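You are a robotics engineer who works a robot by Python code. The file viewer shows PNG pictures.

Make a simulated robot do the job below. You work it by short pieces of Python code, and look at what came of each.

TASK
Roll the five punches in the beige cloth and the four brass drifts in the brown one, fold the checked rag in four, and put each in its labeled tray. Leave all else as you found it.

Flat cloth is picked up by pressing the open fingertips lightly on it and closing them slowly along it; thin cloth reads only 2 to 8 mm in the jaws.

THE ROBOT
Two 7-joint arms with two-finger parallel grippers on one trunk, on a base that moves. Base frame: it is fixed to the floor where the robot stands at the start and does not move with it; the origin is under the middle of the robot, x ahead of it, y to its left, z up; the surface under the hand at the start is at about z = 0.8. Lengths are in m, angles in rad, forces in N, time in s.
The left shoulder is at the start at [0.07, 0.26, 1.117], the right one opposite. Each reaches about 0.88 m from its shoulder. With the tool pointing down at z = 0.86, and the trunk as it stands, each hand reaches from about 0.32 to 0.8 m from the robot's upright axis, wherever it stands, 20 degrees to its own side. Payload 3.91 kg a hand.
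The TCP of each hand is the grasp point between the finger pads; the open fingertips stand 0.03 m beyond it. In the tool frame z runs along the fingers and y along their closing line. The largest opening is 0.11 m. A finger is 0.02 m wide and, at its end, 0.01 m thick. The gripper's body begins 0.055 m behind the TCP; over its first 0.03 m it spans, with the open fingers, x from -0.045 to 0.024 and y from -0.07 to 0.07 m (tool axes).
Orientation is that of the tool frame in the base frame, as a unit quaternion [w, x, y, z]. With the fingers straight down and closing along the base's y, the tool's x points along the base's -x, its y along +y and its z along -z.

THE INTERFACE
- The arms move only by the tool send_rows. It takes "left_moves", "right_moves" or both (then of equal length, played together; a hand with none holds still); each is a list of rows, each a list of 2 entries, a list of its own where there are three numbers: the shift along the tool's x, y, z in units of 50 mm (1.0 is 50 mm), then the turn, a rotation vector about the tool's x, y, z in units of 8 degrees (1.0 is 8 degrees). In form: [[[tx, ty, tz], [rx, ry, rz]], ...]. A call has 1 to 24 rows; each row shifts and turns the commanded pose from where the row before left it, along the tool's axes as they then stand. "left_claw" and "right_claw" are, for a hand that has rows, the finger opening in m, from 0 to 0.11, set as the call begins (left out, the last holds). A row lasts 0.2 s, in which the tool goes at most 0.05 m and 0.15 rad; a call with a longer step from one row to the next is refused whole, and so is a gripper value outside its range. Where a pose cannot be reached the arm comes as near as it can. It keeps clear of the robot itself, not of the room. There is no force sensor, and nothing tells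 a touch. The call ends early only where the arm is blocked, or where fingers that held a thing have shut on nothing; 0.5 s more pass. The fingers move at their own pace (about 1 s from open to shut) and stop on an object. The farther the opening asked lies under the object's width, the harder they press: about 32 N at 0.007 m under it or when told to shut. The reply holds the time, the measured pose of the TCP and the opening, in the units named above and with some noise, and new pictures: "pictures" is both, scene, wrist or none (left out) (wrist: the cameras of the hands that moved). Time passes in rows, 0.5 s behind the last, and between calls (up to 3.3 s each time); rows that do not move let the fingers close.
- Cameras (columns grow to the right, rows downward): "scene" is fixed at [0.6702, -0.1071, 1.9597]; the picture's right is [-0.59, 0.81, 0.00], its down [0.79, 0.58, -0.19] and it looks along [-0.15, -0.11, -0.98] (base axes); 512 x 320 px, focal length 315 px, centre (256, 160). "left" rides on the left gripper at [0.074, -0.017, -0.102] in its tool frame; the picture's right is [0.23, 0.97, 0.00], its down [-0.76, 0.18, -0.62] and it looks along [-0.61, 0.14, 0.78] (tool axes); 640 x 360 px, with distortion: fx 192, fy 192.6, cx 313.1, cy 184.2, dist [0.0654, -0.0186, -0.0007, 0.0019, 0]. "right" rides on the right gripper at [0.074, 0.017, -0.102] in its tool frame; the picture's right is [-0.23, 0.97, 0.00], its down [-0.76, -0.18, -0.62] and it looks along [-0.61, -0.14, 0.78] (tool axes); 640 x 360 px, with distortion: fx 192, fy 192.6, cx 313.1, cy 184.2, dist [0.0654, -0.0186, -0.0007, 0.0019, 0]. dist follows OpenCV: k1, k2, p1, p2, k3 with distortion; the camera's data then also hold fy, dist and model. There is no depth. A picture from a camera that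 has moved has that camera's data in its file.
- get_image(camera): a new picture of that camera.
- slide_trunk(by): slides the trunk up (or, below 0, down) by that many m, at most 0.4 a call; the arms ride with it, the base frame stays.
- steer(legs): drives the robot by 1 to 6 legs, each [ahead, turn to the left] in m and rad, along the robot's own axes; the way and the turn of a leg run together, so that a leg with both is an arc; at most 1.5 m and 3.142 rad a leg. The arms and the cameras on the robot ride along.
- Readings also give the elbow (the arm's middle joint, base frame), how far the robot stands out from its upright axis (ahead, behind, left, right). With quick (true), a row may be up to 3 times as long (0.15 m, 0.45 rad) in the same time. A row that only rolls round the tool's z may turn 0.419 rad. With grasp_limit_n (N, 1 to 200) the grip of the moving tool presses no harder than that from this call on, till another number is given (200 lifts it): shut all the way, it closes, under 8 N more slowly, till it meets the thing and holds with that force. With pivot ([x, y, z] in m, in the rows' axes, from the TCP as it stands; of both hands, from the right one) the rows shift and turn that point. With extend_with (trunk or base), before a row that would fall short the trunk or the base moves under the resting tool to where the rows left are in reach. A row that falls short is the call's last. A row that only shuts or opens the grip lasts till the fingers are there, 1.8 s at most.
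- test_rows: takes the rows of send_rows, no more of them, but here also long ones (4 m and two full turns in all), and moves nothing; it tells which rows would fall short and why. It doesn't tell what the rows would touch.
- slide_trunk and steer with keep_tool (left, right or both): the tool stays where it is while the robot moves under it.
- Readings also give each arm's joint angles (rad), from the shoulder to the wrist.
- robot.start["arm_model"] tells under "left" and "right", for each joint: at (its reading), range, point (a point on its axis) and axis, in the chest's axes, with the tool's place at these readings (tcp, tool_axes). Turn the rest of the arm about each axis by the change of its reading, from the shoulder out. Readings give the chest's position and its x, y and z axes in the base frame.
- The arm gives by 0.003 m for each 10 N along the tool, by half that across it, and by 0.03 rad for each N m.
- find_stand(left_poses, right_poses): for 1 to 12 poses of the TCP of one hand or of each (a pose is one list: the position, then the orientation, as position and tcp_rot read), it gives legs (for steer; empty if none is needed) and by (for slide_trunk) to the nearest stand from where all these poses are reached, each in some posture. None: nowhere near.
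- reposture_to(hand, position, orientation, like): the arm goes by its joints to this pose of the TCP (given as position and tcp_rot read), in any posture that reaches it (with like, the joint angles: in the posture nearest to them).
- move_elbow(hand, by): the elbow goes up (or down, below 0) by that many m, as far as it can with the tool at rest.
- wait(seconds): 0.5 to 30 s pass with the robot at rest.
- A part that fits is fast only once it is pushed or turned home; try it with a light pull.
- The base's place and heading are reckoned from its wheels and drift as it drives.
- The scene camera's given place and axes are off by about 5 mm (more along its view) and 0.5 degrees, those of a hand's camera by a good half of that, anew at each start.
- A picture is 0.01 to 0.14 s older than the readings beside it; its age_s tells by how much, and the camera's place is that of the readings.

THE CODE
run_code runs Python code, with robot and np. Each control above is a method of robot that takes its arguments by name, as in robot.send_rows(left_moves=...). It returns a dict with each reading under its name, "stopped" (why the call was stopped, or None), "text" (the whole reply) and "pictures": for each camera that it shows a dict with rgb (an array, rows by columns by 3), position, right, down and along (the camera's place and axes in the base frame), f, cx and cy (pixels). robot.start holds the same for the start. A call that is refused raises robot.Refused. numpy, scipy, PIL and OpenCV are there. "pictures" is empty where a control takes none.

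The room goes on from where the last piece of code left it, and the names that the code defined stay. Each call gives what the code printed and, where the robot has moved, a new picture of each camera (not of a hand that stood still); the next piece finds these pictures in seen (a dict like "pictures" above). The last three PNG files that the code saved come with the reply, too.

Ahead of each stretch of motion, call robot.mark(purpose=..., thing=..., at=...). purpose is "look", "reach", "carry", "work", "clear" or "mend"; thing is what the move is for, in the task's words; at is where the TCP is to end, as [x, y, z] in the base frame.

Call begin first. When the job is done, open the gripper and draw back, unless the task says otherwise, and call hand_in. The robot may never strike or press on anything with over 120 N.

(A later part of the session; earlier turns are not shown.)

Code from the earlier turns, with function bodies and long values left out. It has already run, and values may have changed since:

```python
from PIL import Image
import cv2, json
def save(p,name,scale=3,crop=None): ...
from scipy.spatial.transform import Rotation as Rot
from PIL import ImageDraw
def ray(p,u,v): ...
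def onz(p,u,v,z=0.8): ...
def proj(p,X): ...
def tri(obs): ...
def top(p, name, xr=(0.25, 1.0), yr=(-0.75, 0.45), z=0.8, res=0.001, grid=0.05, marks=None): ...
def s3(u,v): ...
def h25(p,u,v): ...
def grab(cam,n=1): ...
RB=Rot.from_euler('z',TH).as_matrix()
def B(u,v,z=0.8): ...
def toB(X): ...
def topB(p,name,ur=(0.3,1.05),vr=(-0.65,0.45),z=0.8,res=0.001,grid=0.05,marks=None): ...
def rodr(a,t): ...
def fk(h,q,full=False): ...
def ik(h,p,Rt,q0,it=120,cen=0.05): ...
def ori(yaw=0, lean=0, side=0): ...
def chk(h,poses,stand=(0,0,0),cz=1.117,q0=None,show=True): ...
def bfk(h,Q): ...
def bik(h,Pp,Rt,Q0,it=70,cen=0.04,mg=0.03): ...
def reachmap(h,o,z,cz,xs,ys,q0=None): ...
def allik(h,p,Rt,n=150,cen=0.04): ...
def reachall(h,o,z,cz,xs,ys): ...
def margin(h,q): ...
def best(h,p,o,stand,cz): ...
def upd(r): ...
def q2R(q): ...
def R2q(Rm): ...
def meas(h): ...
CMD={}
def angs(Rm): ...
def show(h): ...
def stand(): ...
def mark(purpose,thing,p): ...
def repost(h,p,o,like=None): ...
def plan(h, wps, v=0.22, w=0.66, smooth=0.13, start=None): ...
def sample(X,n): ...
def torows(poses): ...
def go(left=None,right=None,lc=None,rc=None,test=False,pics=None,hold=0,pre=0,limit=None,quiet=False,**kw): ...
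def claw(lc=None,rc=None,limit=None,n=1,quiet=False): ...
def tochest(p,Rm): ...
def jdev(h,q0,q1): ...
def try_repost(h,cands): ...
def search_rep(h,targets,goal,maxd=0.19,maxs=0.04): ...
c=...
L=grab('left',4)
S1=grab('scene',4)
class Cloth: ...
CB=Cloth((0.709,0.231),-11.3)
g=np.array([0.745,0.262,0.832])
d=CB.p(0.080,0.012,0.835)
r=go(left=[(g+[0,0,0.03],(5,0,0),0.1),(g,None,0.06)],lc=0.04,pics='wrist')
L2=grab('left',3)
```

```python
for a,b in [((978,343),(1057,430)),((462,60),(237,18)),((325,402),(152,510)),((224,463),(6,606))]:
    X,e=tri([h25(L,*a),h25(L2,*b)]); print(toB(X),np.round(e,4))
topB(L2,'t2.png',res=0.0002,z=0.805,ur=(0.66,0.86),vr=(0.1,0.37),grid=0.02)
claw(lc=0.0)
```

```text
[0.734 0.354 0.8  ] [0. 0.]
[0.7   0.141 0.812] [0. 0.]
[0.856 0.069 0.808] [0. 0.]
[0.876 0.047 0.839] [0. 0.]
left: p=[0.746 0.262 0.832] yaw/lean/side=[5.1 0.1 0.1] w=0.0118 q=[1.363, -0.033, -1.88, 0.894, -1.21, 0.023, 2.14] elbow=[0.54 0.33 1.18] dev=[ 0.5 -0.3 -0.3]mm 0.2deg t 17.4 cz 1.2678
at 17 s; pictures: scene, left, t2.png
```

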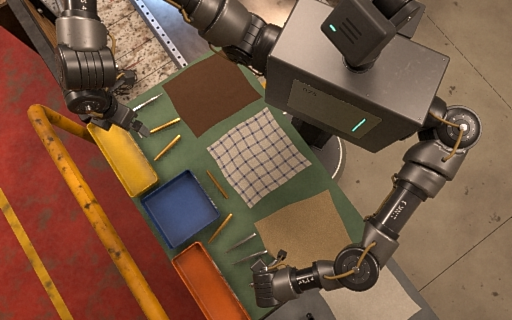

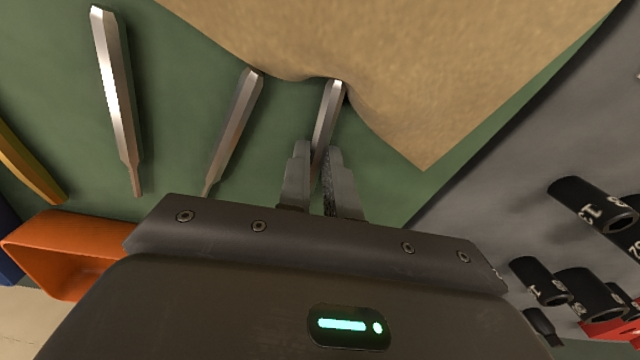

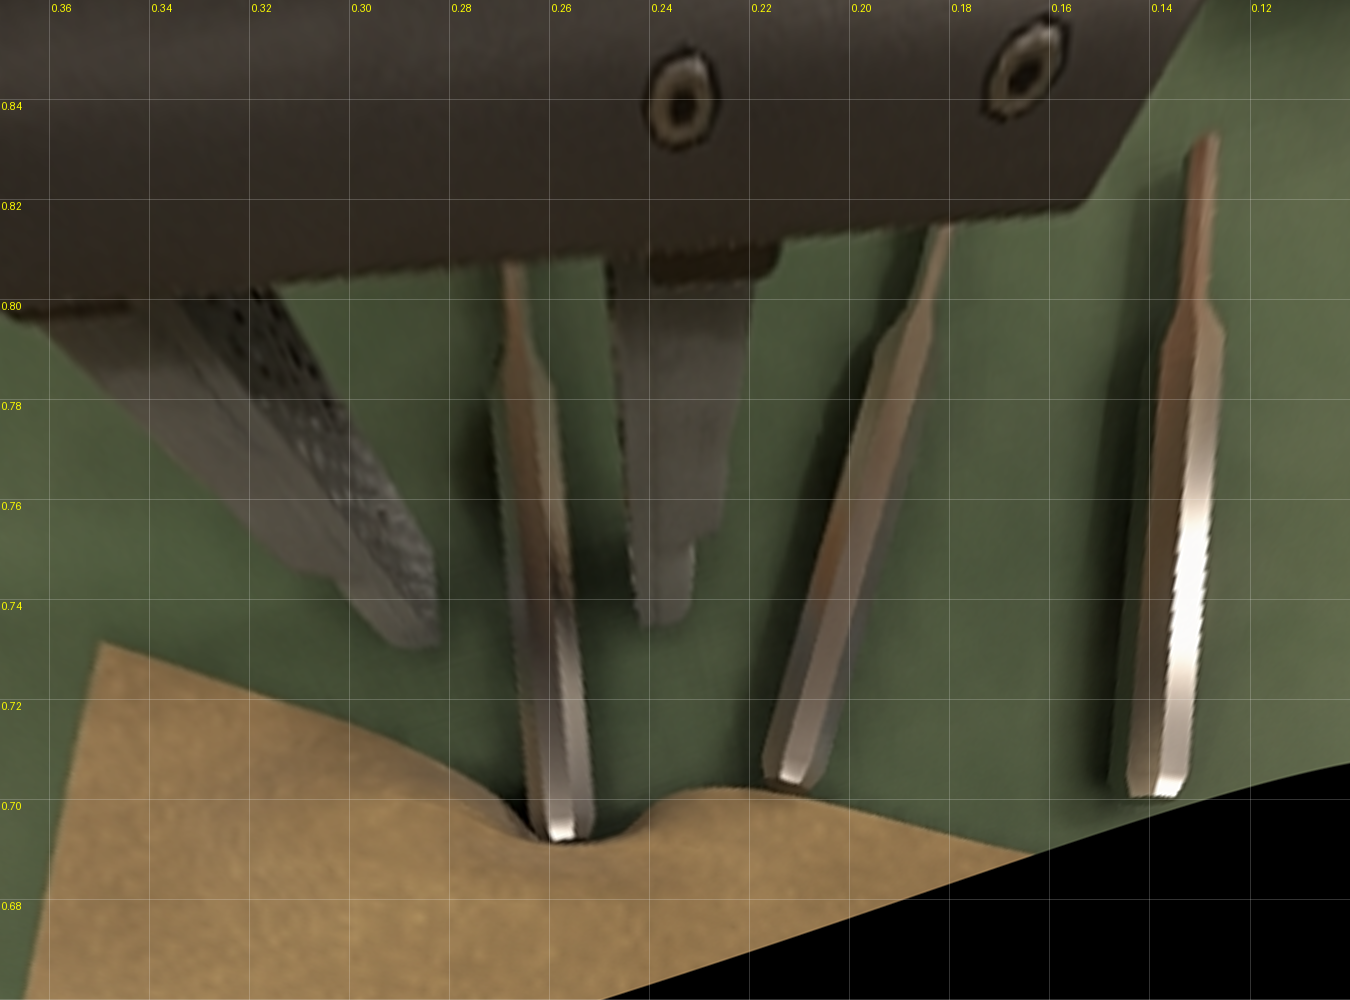

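```python
d=CB.p(0.087,0.012,0.8345)
mark('carry','punch',d)
go(left=[(g+[0.006,0,0.04],None,0.12),(d+[0,0,0.03],CB.o(-90)),(d,None,0.06)])
L2=grab('left',3); save(L2,'l0.png',2)
```

```text
left: p=[0.626 0.26  0.834] yaw/lean/side=[-101.3   -0.1   -0.1] w=0.0118 q=[1.538, 0.176, -2.182, 1.648, -0.956, -0.079, 0.778] elbow=[0.51 0.41 1.24] dev=[ 0.1 -0.3 -0.1]mm 0.1deg t 21.8 cz 1.2678
at 22 s; pictures: scene, left, l0.png
```

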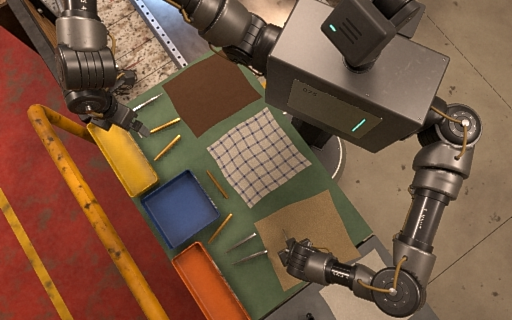

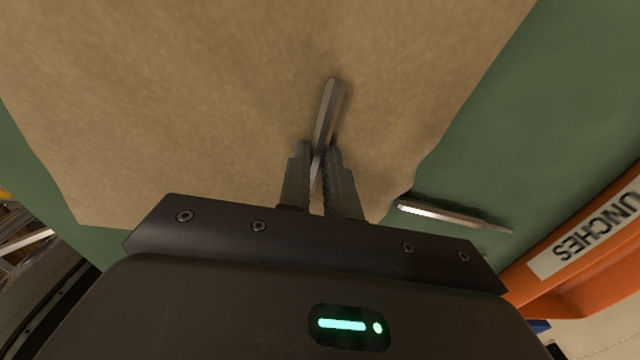

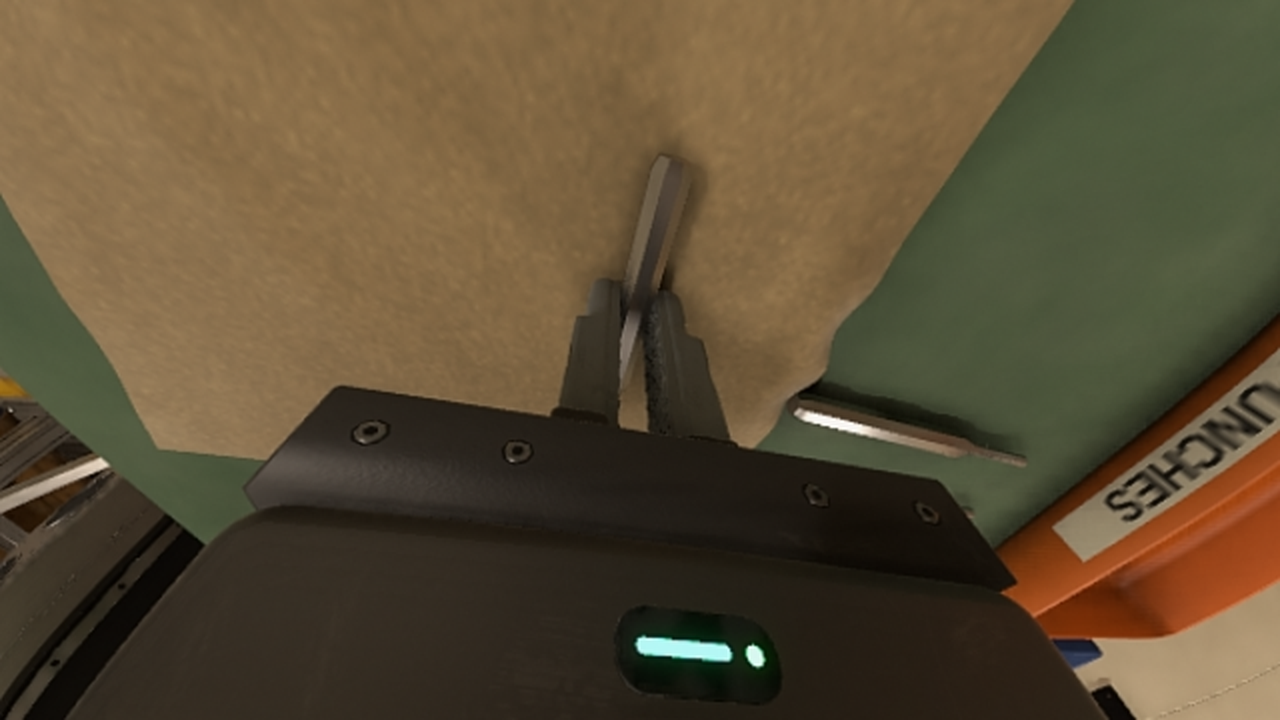

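```python
g=np.array([0.7525,0.199,0.832])
mark('clear','punch',d+[0,0,0.03])
claw(lc=0.036,quiet=True)
mark('reach','punch',g)
go(left=[(d+[0,0,0.035],None,0.12),(g+[0,0,0.04],(-14,0,0)),(g,None,0.08)])
L2=grab('left',3); topB(L2,'t2.png',res=0.0003,z=0.806,ur=(0.56,0.86),vr=(0.05,0.4),grid=0.02)
```

```text
left: p=[0.752 0.199 0.832] yaw/lean/side=[-14.3   0.2  -0.1] w=0.0357 q=[1.375, -0.155, -1.937, 0.88, -1.19, 0.061, 1.92] elbow=[0.55 0.29 1.18] dev=[-0.   0.2 -0.2]mm 0.4deg t 26.6 cz 1.2666
at 27 s; pictures: scene, left, t2.png
```

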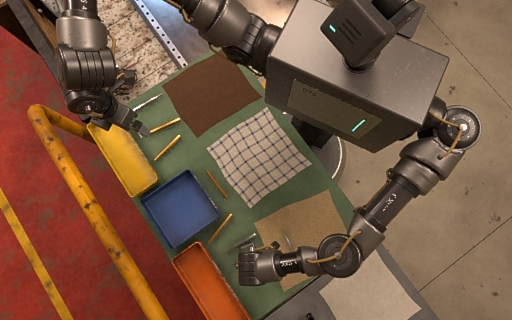

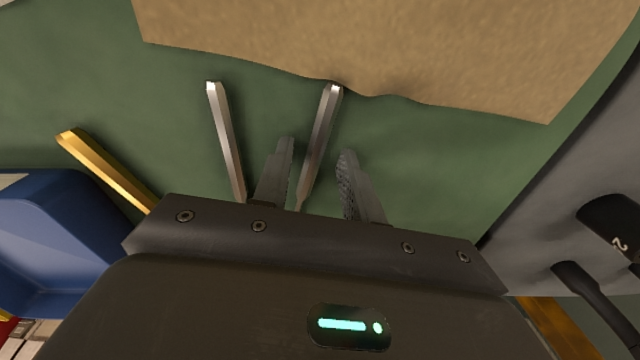

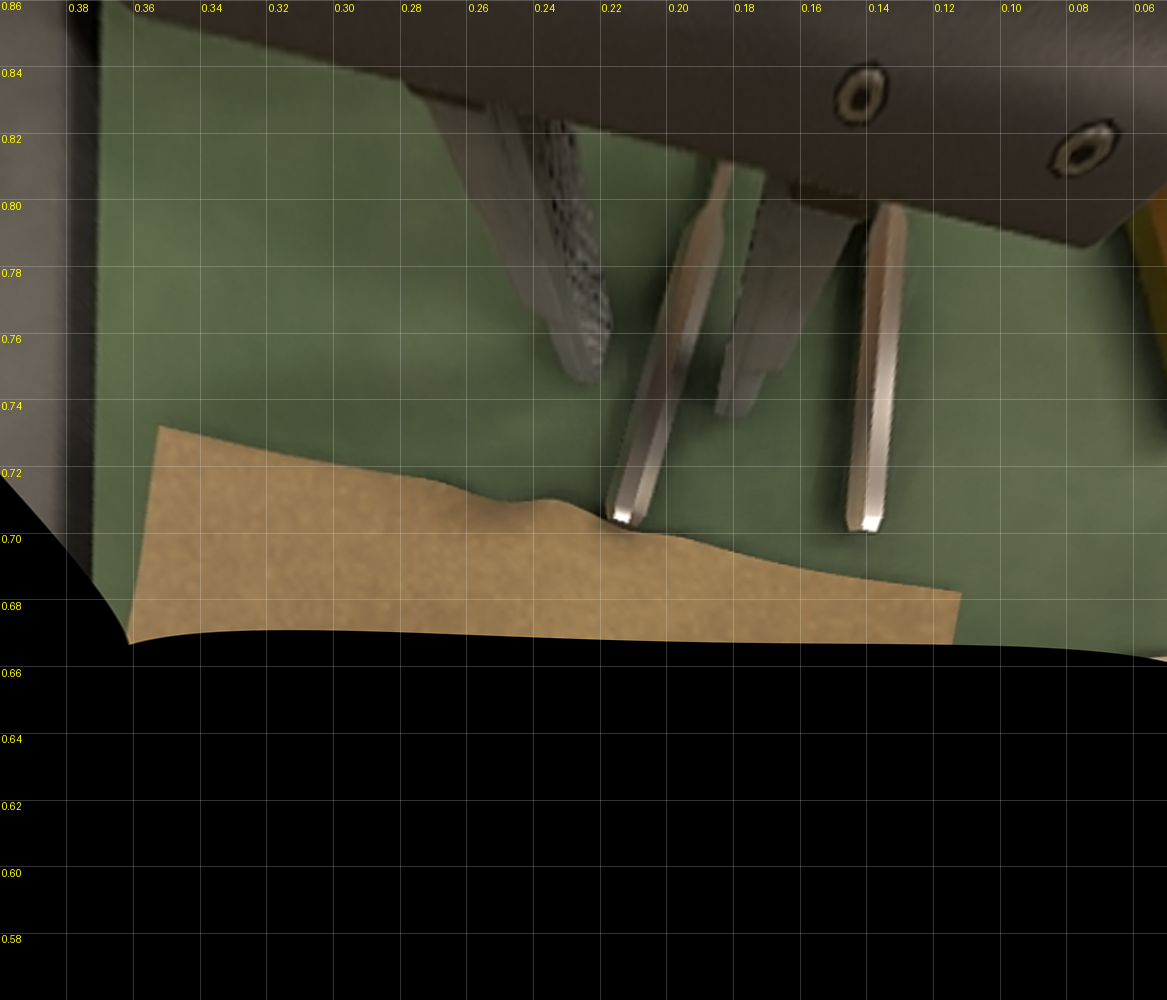

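```python
claw(lc=0.0)
d=CB.p(0.119,0.012,0.834)
mark('carry','punch',d)
go(left=[(g+[0.004,0,0.04],None,0.12),(d+[0,0,0.03],CB.o(-90)),(d+[0,0,0.014],None,0.08)])
L2=grab('left',3); topB(L2,'t2.png',res=0.0003,z=0.808,ur=(0.45,0.76),vr=(0.1,0.42),grid=0.02,marks=[CB.p(0.087,0.065,0),CB.p(0.087,-0.065,0),CB.p(0.119,0.065,0)])
```

```text
left: p=[0.753 0.199 0.832] yaw/lean/side=[-14.3   0.2  -0.1] w=0.0118 q=[1.374, -0.157, -1.937, 0.876, -1.19, 0.063, 1.918] elbow=[0.55 0.29 1.18] dev=[ 0.2  0.1 -0.4]mm 0.4deg t 27.3 cz 1.2665
left: p=[0.595 0.266 0.848] yaw/lean/side=[-101.2   -0.1    0.1] w=0.0118 q=[1.576, 0.244, -2.168, 1.806, -0.99, -0.129, 0.843] elbow=[0.49 0.43 1.25] dev=[ 0.7  0.2 -0.1]mm 0.2deg t 30.9 cz 1.2615
at 31 s; pictures: scene, left, t2.png
```

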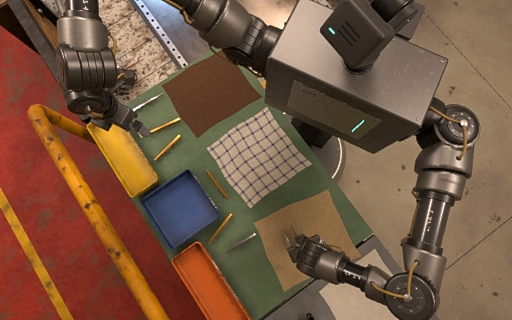

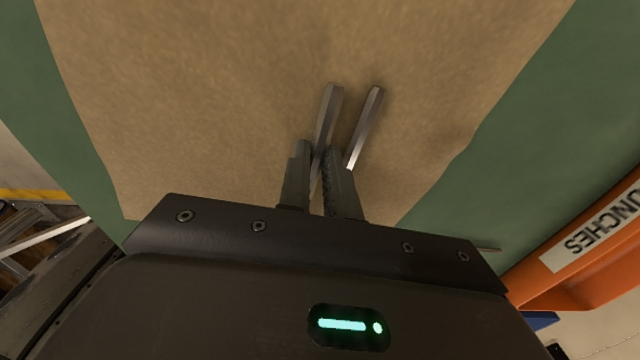

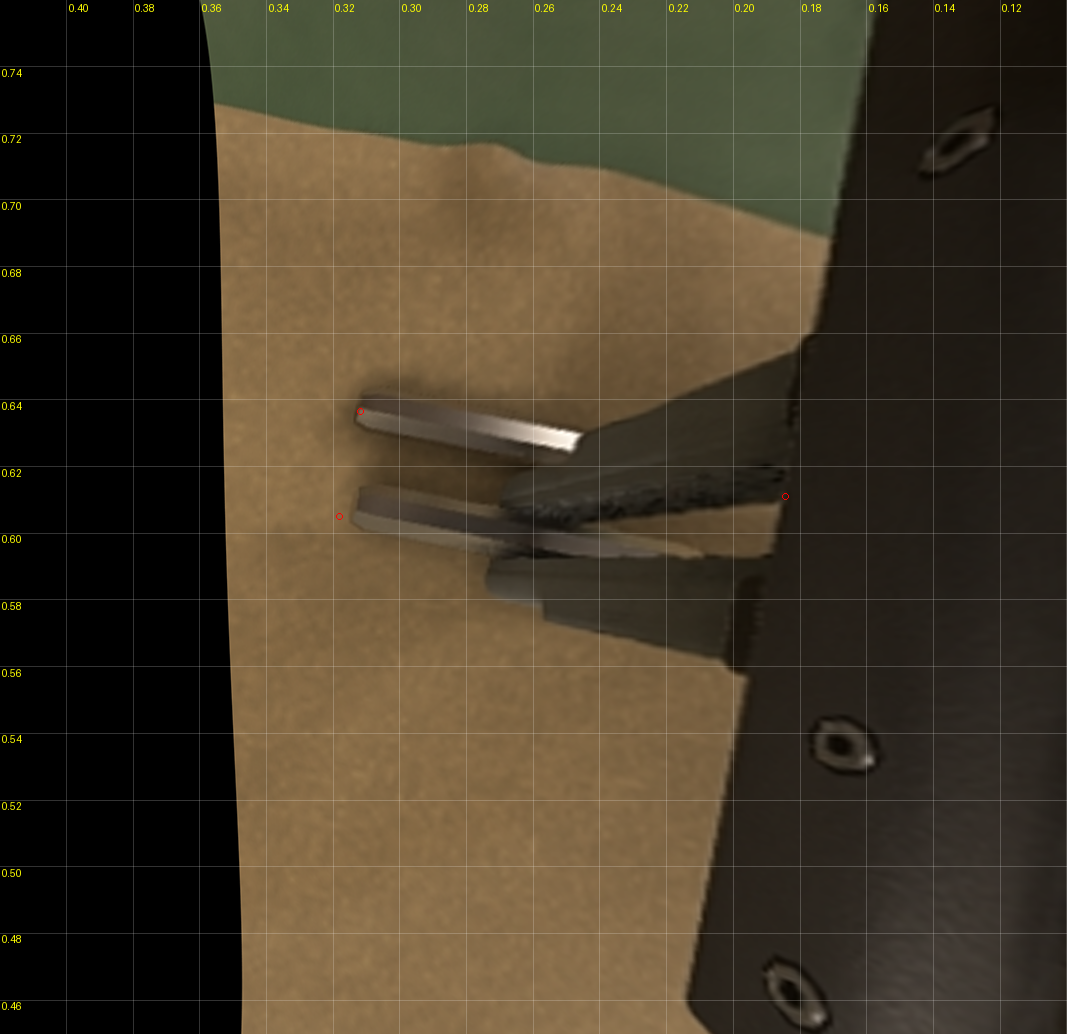

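```python
go(left=[(d,None,0.06)],quiet=True)
mark('clear','punch',d+[0,0,0.03])
claw(lc=0.026)
g=np.array([0.7535,0.1358,0.832])
mark('reach','punch',g)
go(left=[(d+[0,0,0.04],None,0.12),(g+[0,0,0.04],(-3.6,0,0)),(g,None,0.08)])
L2=grab('left',3); topB(L2,'t2.png',res=0.0003,z=0.806,ur=(0.62,0.88),vr=(-0.05,0.3),grid=0.02)
```

```text
left: p=[0.595 0.266 0.834] yaw/lean/side=[-101.1    0.1    0.1] w=0.0258 q=[1.545, 0.239, -2.176, 1.777, -0.976, -0.143, 0.826] elbow=[0.49 0.43 1.23] dev=[ 0.1  0.  -0.2]mm 0.3deg t 32.3 cz 1.2615
left: p=[0.754 0.135 0.832] yaw/lean/side=[-3.6  0.  -0. ] w=0.0258 q=[1.363, -0.276, -1.929, 0.841, -1.213, 0.047, 2.187] elbow=[0.56 0.24 1.18] dev=[ 0.4 -0.4  0.2]mm 0.0deg t 36.5 cz 1.2632
at 36 s; pictures: scene, left, t2.png
```

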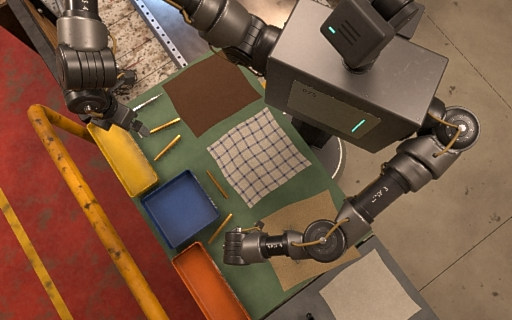

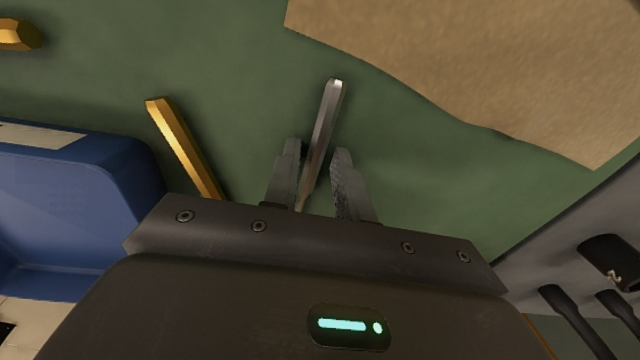

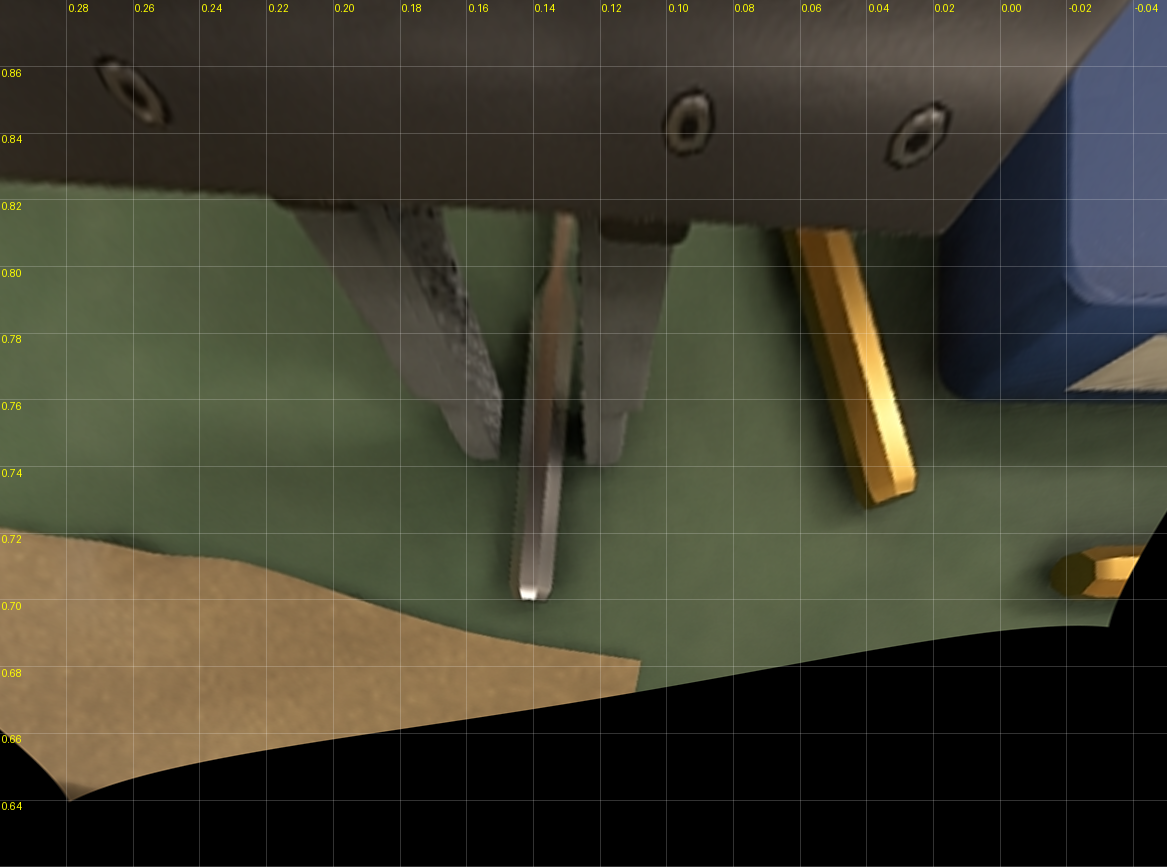

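```python
def topC(p,C,name,ar=(-0.03,0.33),br=(-0.17,0.17),z=0.8,res=0.0003,grid=0.02,marks=None):
    As=np.arange(ar[0],ar[1],res); Bs=np.arange(br[1],br[0],-res); A,Bm=np.meshgrid(As,Bs,indexing='ij')
    XY=C.E+A[...,None]*C.a+Bm[...,None]*C.b
    uv=proj(p,np.concatenate([XY,np.full(A.shape+(1,),z)],-1)@RB.T).astype(np.float32)
    I=Image.fromarray(cv2.remap(p['rgb'],uv[...,0],uv[...,1],cv2.INTER_CUBIC)); D=ImageDraw.Draw(I,'RGBA')
    for x in np.arange(np.ceil(ar[0]/grid)*grid,ar[1],grid):
        r=(x-ar[0])/res; D.line([(0,r),(I.width,r)],fill=(255,255,255,45)); D.text((2,r),f'{x:.2f}',fill=(255,255,0,255))
    for y in np.arange(np.ceil(br[0]/grid)*grid,br[1],grid):
        c=(br[1]-y)/res; D.line([(c,0),(c,I.height)],fill=(255,255,255,45)); D.text((c+2,2),f'{y:.2f}',fill=(255,255,0,255))
    for m in (marks or []):
        r=(m[0]-ar[0])/res; c=(br[1]-m[1])/res; D.ellipse([c-3,r-3,c+3,r+3],outline=(255,0,0,255))
    if name: I.save(name)
    return I
claw(lc=0.0)
d=CB.p(0.103,0.012,0.846)
mark('carry','punch',d)
go(left=[(g+[0.0,0,0.045],None,0.12),(d+[0,0,0.03],CB.o(-90)),(d+[0,0,0.01],None,0.08)])
L2=grab('left',3); topC(L2,CB,'t2.png',ar=(0.02,0.2),br=(-0.1,0.13),z=0.809,res=0.0002,grid=0.01)
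```

```text
left: p=[0.753 0.136 0.832] yaw/lean/side=[-3.6  0.  -0. ] w=0.0118 q=[1.363, -0.274, -1.929, 0.845, -1.215, 0.045, 2.189] elbow=[0.56 0.24 1.18] dev=[-0.   0.1  0.1]mm 0.0deg t 37.0 cz 1.2632
left: p=[0.611 0.263 0.855] yaw/lean/side=[-101.5    0.1   -0.1] w=0.0118 q=[1.576, 0.22, -2.159, 1.751, -0.99, -0.093, 0.817] elbow=[0.5  0.42 1.25] dev=[ 0.2  0.4 -0.6]mm 0.2deg t 40.9 cz 1.2671
at 41 s; pictures: scene, left, t2.png
```

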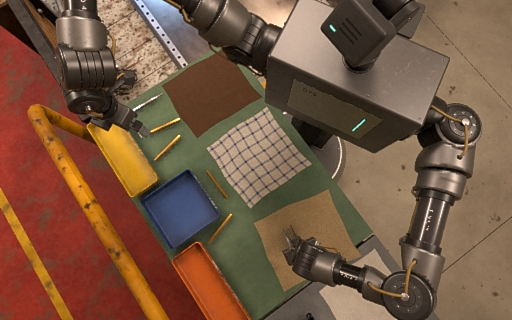

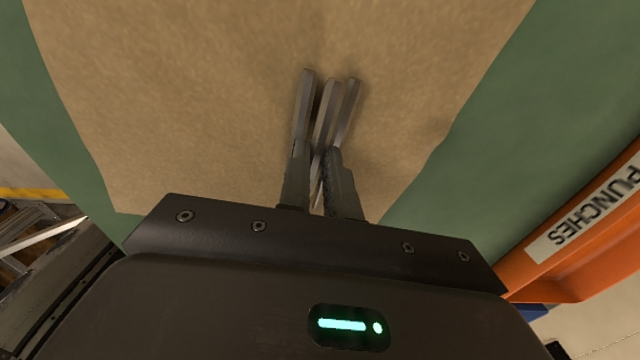

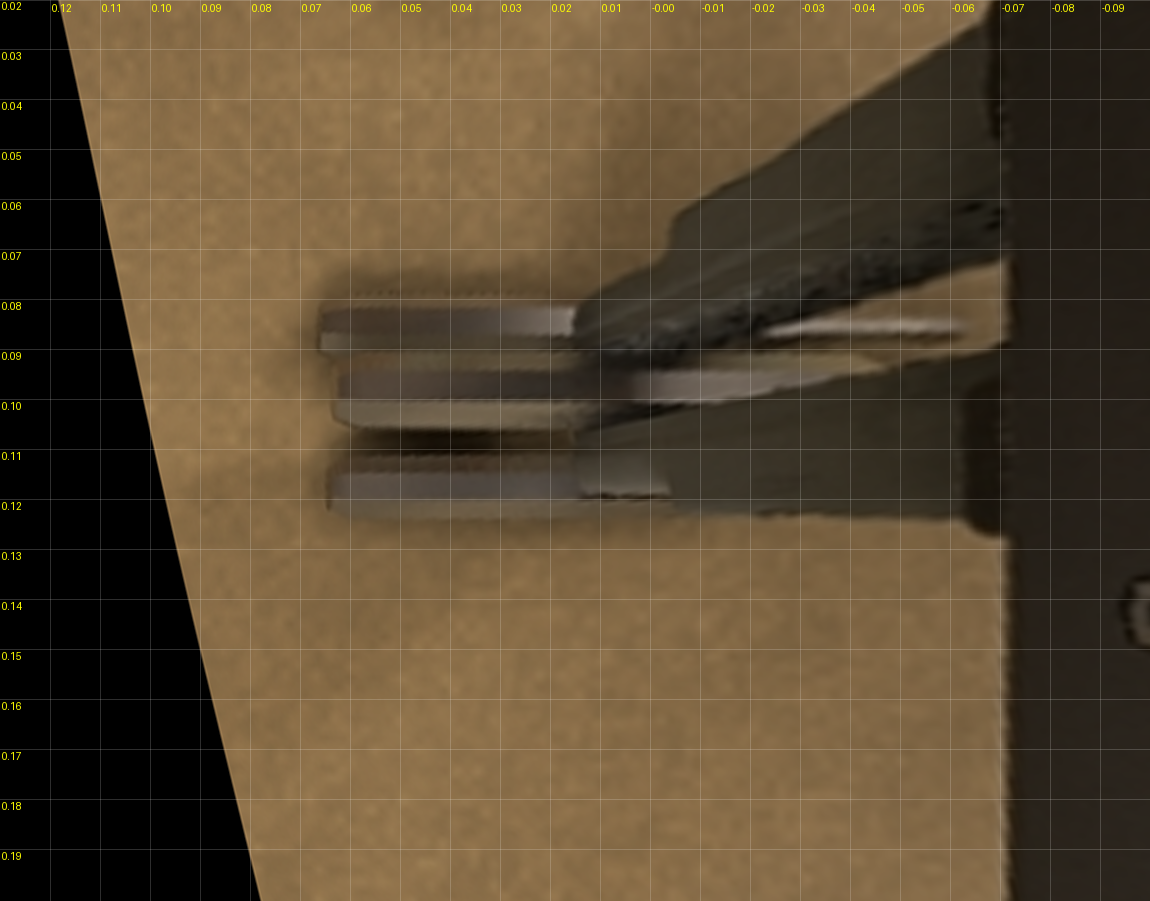

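```python
d=CB.p(0.1015,0.012,0.845)
go(left=[(d,None,0.05)],quiet=True)
wl=CB.p(0.04,0.15,0.91)
mark('clear','punch',wl)
claw(lc=0.04)
go(left=[(d+[0,0,0.03],None,0.12),(wl,CB.o(-90,0,-12))])
L2=grab('left',3); topC(L2,CB,'t2.png',ar=(0.02,0.2),br=(-0.1,0.13),z=0.809,res=0.0002,grid=0.01)
print(meas('right'))
```

```text
left: p=[0.612 0.262 0.845] yaw/lean/side=[-101.3    0.1   -0.1] w=0.0395 q=[1.553, 0.211, -2.164, 1.723, -0.981, -0.101, 0.803] elbow=[0.5  0.42 1.24] dev=[-0.1 -0.6 -0.5]mm 0.1deg t 42.6 cz 1.2671
left: p=[0.699 0.386 0.909] yaw/lean/side=[-101.2    2.6  -11.7] w=0.0395 q=[1.648, 0.265, -2.215, 1.162, -0.951, 0.506, 0.3] elbow=[0.49 0.44 1.28] dev=[ 0.2 -0.3 -0.5]mm 0.3deg t 44.4 cz 1.2672
(array([ 0.798, -0.299,  1.197]), array([[-0.885, -0.466,  0.   ],
       [-0.466,  0.885,  0.   ],
       [ 0.   ,  0.   , -1.   ]]))
at 44 s; pictures: scene, left, t2.png
```

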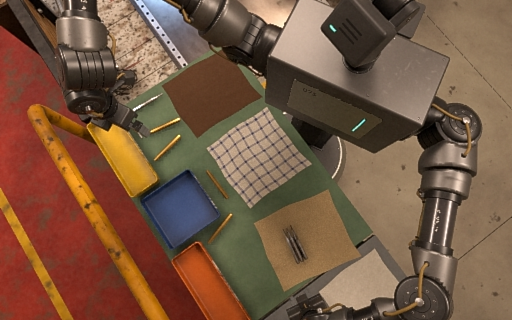

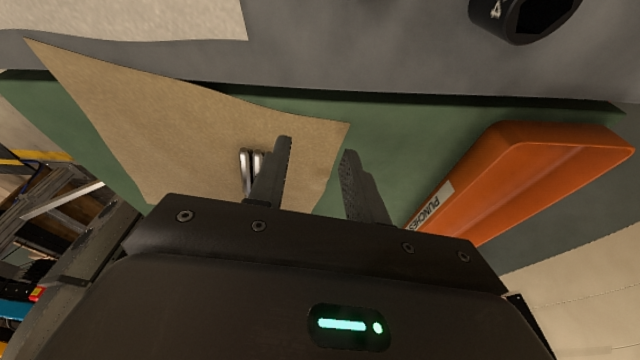

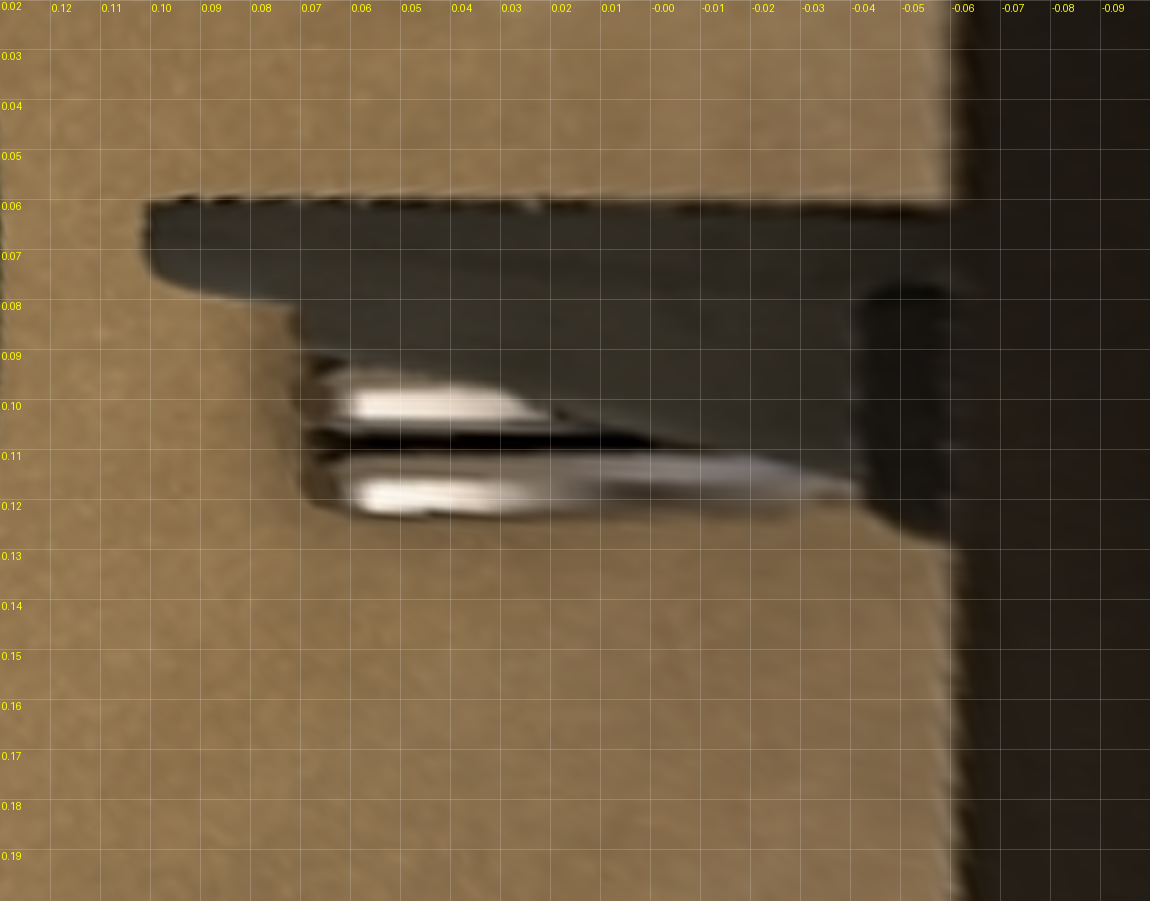

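```python
CMD['right']=meas('right')
g=np.array([0.757,-0.512,0.832]); d=CB.p(0.109,-0.012,0.845)
go(right=[(g+[0,0,0.06],(-3,0,0)),(g,None,0.2)],test=True)
go(right=[(g+[0,0,0.06],(-3,0,0)),(g,None,0.2),(g+[0,0,0.06],None),(d+[0,0,0.05],CB.o(90)),(d,None)],test=True)
g5=np.array([0.845,-0.48,0.832])
go(right=[(g5+[0,0,0.08],(90,0,0)),(g5,None,0.2),(g5+[0,0,0.06],None),(d+[0,0,0.05],CB.o(90)),(d,None)],test=True)
st,cz=stand()
for p,o in [(d,(78.7,0,0)),(d+[0,0,0.05],(78.7,0,0)),(g,(-3,0,0)),(g5,(90,0,0)),(g+[0,0,0.2],(0,0,0))]: print(best('right',p,o,st,cz))
```

```text
test 12 rows: every row is in reach
test 32 rows: every row is in reach
test 32 rows: right hand would fall short: row 10, 11, 12, 13, 14, 15, 16 (row 10: joint 1, 2 at its end (1 is at the shoulder); short by 0.026 m and 0.0 rad; another posture of the arm reaches the last pose; with extend_with the robot looks for a place from which the rows are in reach)
m=0.07 q=[ 1.34 -0.33 -1.86  1.11 -1.28 -0.1   2.13] elb=[ 0.41 -0.11  1.18]
m=0.08 q=[ 1.49 -0.32 -1.89  1.24 -1.27  0.03  2.26] elb=[ 0.42 -0.11  1.23]
m=0.70 q=[ 0.47  1.64 -1.28  1.78 -0.76 -0.09  2.22] elb=[ 0.08 -0.64  1.27]
m=0.45 q=[ 0.93  1.44 -1.49  1.52 -1.02 -0.05  0.54] elb=[ 0.13 -0.63  1.22]
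m=0.47 q=[ 0.33  2.06 -0.85  2.04 -0.95  0.21  2.31] elb=[ 0.04 -0.6   1.42]
at 44 s; pictures: scene
```

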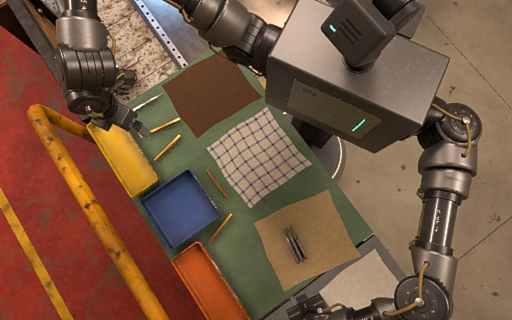

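```python
mark('reach','punch',g)
go(right=[(g+[0,0,0.055],(-3,0,0))],rc=0.036)
R2=grab('right',3); topB(R2,'t2.png',res=0.0003,z=0.807,ur=(0.62,0.92),vr=(-0.6,-0.25),grid=0.02)
```

```text
right: p=[ 0.756 -0.512  0.887] yaw/lean/side=[-3.2  0.2  0.1] w=0.0361 q=[0.162, 1.784, -0.96, 1.892, -0.757, -0.017, 2.297] elbow=[ 0.62 -0.59  1.32] dev=[-1.2 -0.3  0.2]mm 0.3deg t 47.2 cz 1.2672
at 47 s; pictures: scene, right, t2.png
```

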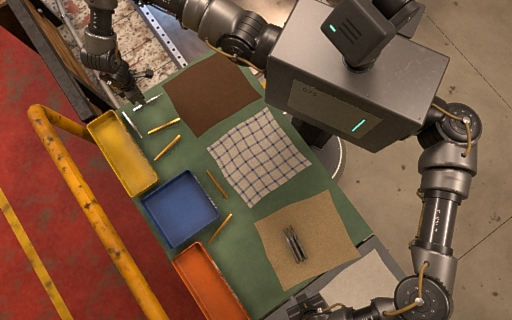

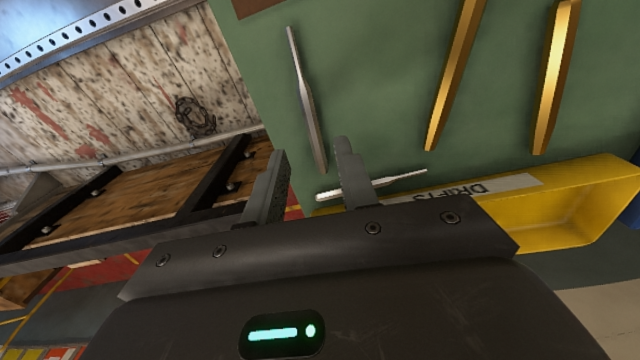

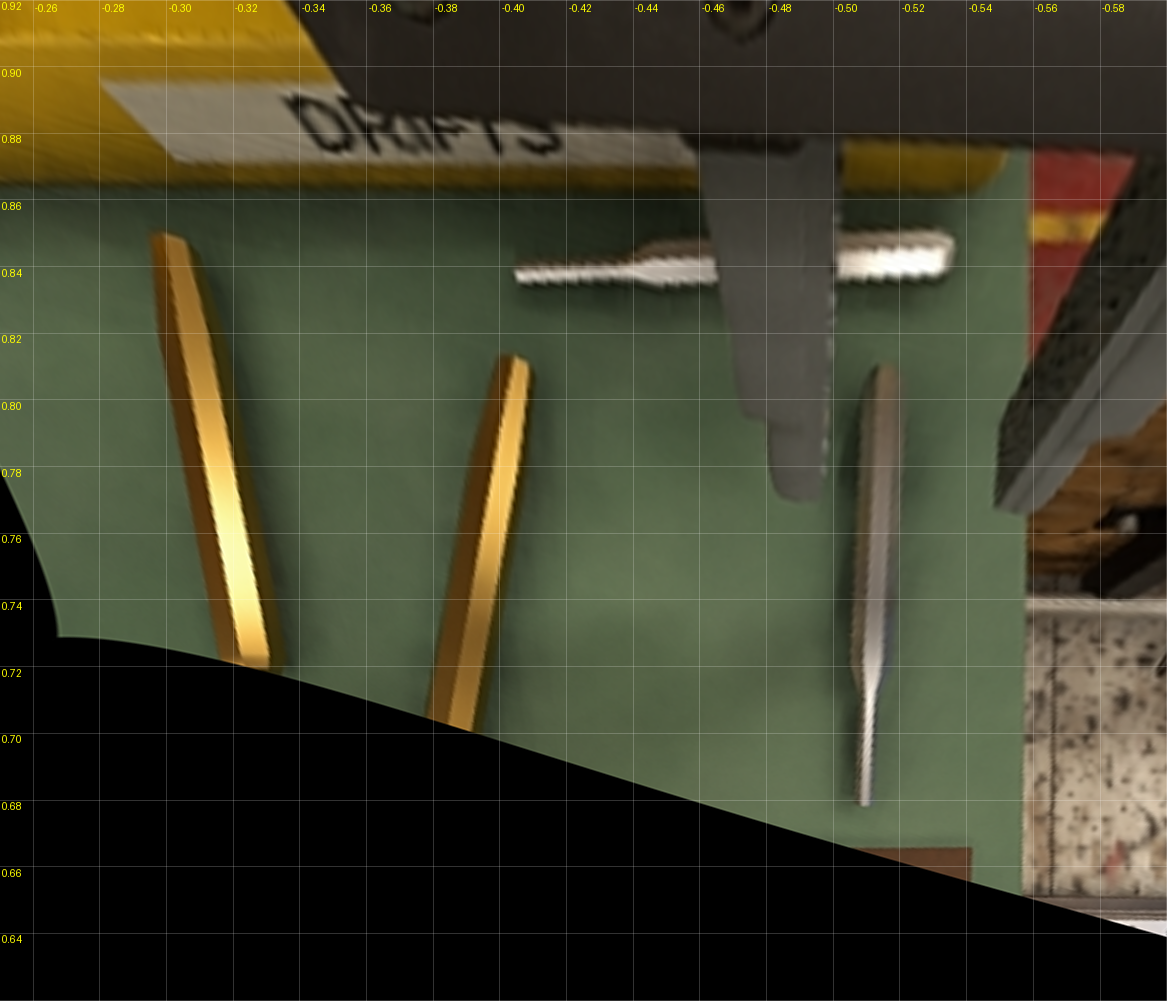

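```python
g=np.array([0.742,-0.5121,0.832])
go(right=[(g+[0,0,0.02],(-2.6,0,0),0.12),(g,None,0.07)])
claw(rc=0.0)
d=CB.p(0.109,-0.003,0.8447)
wp=[(g+[0,0,0.06],None,0.15),(d+[0,0,0.05],CB.o(90)),(d+[0,0,0.012],None,0.1)]
go(right=wp+[(d,None)],test=True)
```

```text
right: p=[ 0.741 -0.512  0.832] yaw/lean/side=[-2.6 -0.  -0.2] w=0.0361 q=[0.122, 1.681, -1.03, 1.838, -0.665, -0.105, 2.25] elbow=[ 0.62 -0.59  1.28] dev=[-1.1  0.3 -0.3]mm 0.2deg t 48.6 cz 1.2672
right: p=[ 0.741 -0.512  0.832] yaw/lean/side=[-2.6 -0.1 -0.2] w=0.0118 q=[0.122, 1.679, -1.028, 1.836, -0.667, -0.105, 2.25] elbow=[ 0.62 -0.59  1.28] dev=[-0.8  0.3 -0.5]mm 0.3deg t 49.4 cz 1.2672
test 24 rows: right hand would fall short: row 12, 13, 14 (row 12: joint 3, 7 at its end (1 is at the shoulder); short by 0.012 m and 0.017 rad; another posture of the arm reaches the last pose; with extend_with the robot looks for a place from which the rows are in reach)
at 49 s; pictures: scene, right
```

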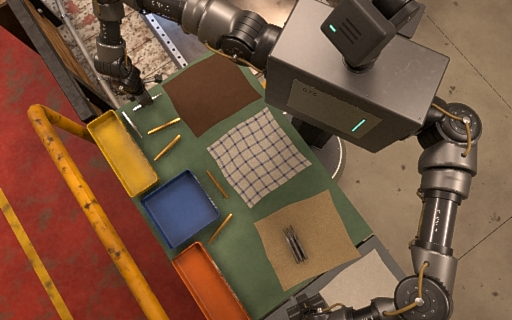

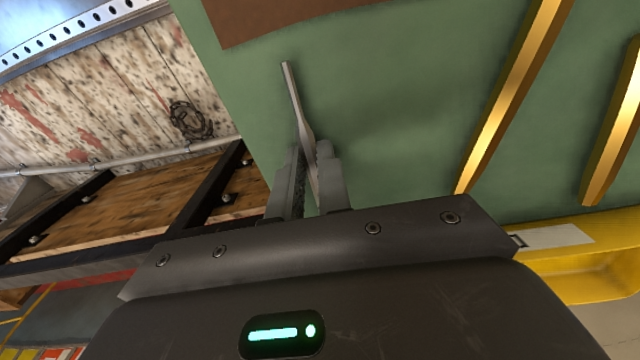

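```python
mid=g+0.45*(d-g)+[0.02,0,0.06]
wp=[(g+[0,0,0.05],(5,0,0),0.15),(mid,(70,0,0)),(d+[0,0,0.05],CB.o(90)),(d+[0,0,0.012],None,0.1)]
go(right=wp+[(d,None)],test=True)
```

```text
test 24 rows: every row is in reach
at 49 s; pictures: scene
```

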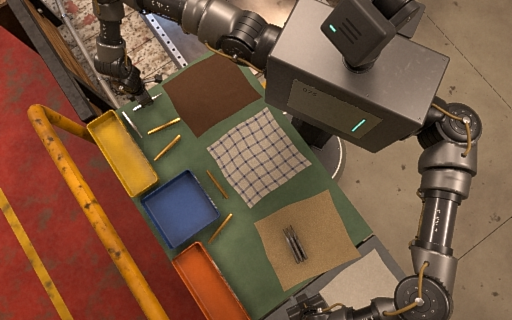

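```python
mark('carry','punch',d)
go(right=wp)
R2=grab('right',3); L2=grab('left',3)
topC(R2,CB,'t2.png',ar=(0.02,0.2),br=(-0.13,0.1),z=0.809,res=0.0002,grid=0.01)
save(L2,'l0.png',6,crop=(180,90,400,230))
```

```text
right: p=[0.601 0.25  0.857] yaw/lean/side=[78.3 -0.1 -0.1] w=0.0118 q=[1.44, -0.37, -1.979, 1.121, -1.194, 0.04, 2.213] elbow=[0.66 0.04 1.21] dev=[-0.2  0.8  0.2]mm 0.5deg t 54.7 cz 1.266
at 55 s; pictures: scene, right, t2.png, l0.png
```

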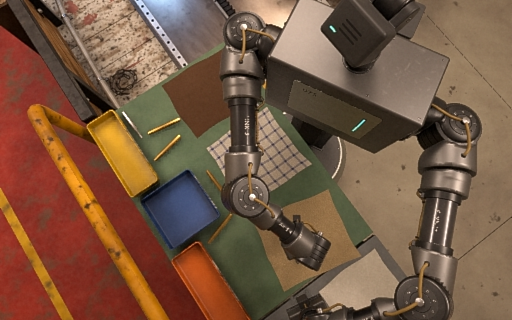

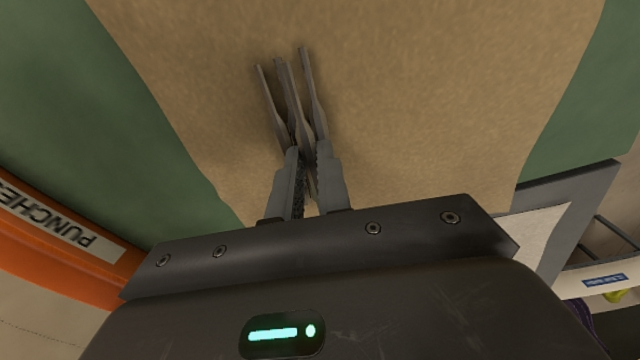

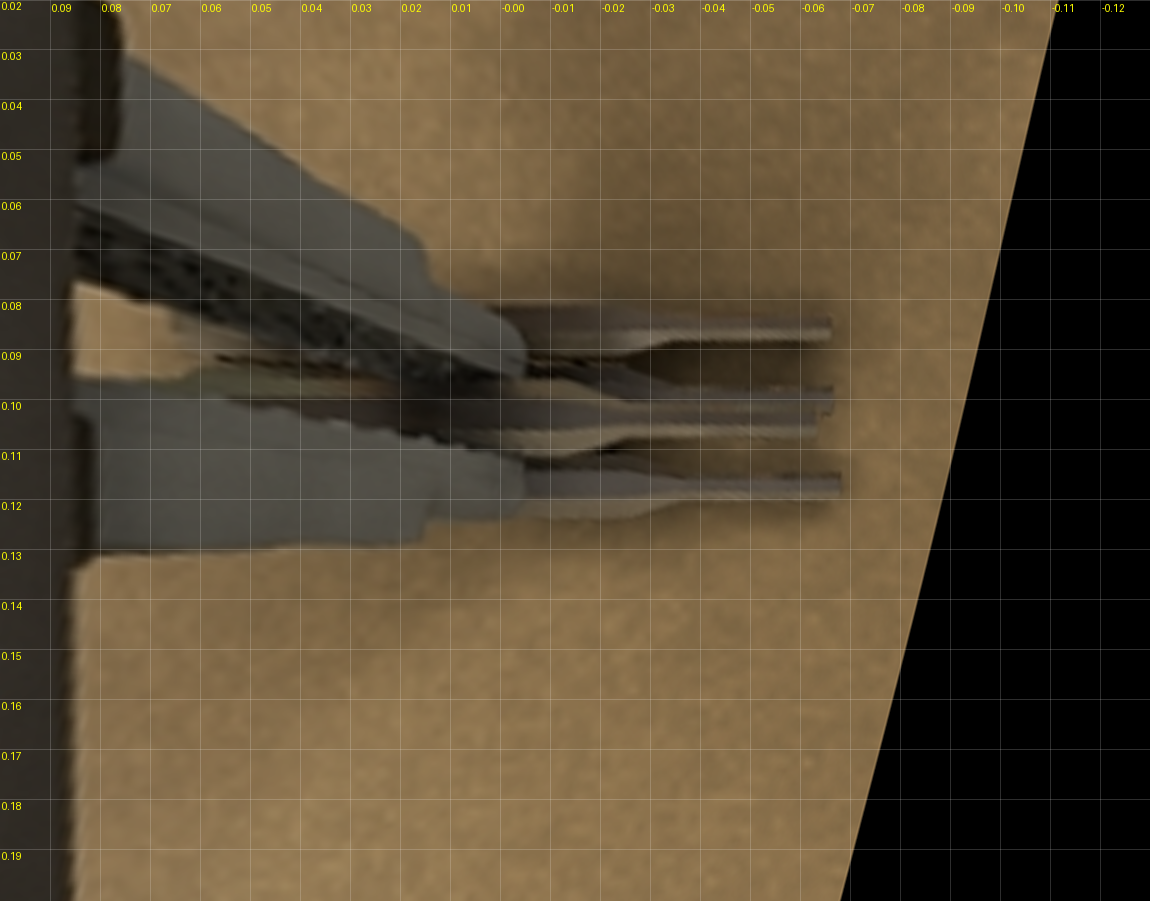

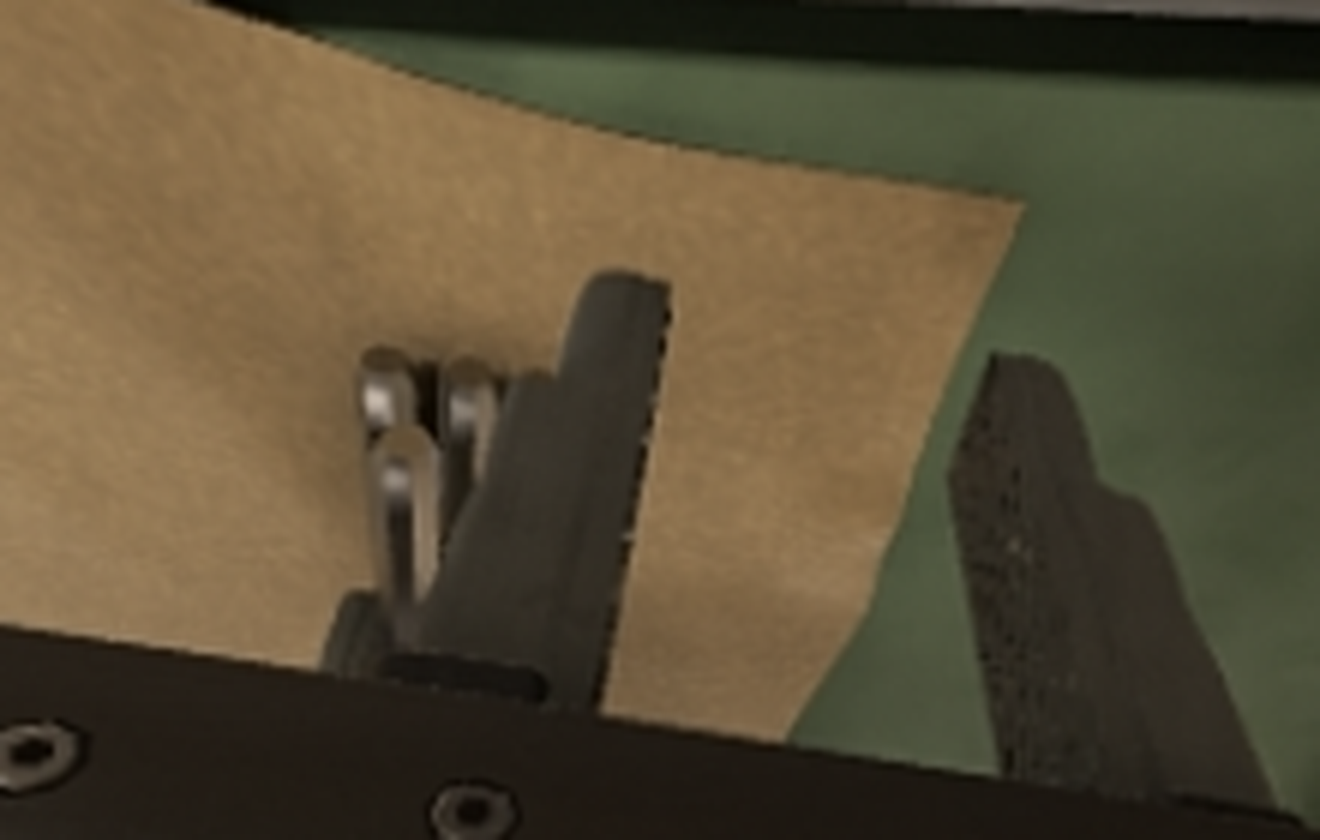

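```python
go(right=[(d,None,0.05)],quiet=True)
mark('clear','punch',d+[0,0,0.04])
claw(rc=0.023)
g=np.array([0.8362,-0.483,0.8325]); o5=ori(92.4,-6,0)
wp=[(d+[0,0,0.045],None,0.15),(g-0.065*o5[:,2],o5)]
go(right=wp+[(g,None)],test=True)
mark('reach','punch',g)
go(right=wp)
R2=grab('right',3); topB(R2,'t2.png',res=0.0002,z=0.806,ur=(0.76,0.92),vr=(-0.6,-0.35),grid=0.01)
L2=grab('left',3);save(L2,'l0.png',6,crop=(180,90,400,230))
```

```text
right: p=[0.602 0.25  0.845] yaw/lean/side=[78.8 -0.2  0. ] w=0.0228 q=[1.415, -0.377, -2.0, 1.091, -1.176, 0.037, 2.185] elbow=[0.65 0.04 1.2 ] dev=[ 0.5  0.5 -0.2]mm 0.2deg t 56.4 cz 1.266
test 22 rows: every row is in reach
right: p=[ 0.829 -0.484  0.897] yaw/lean/side=[92.  -5.7 -0.1] w=0.0228 q=[1.679, 1.625, -2.073, 1.766, -1.103, -0.138, 0.564] elbow=[ 0.62 -0.6   1.25] dev=[-0.8 -0.6 -0.2]mm 0.5deg t 61.2 cz 1.2668
at 61 s; pictures: scene, right, t2.png, l0.png
```

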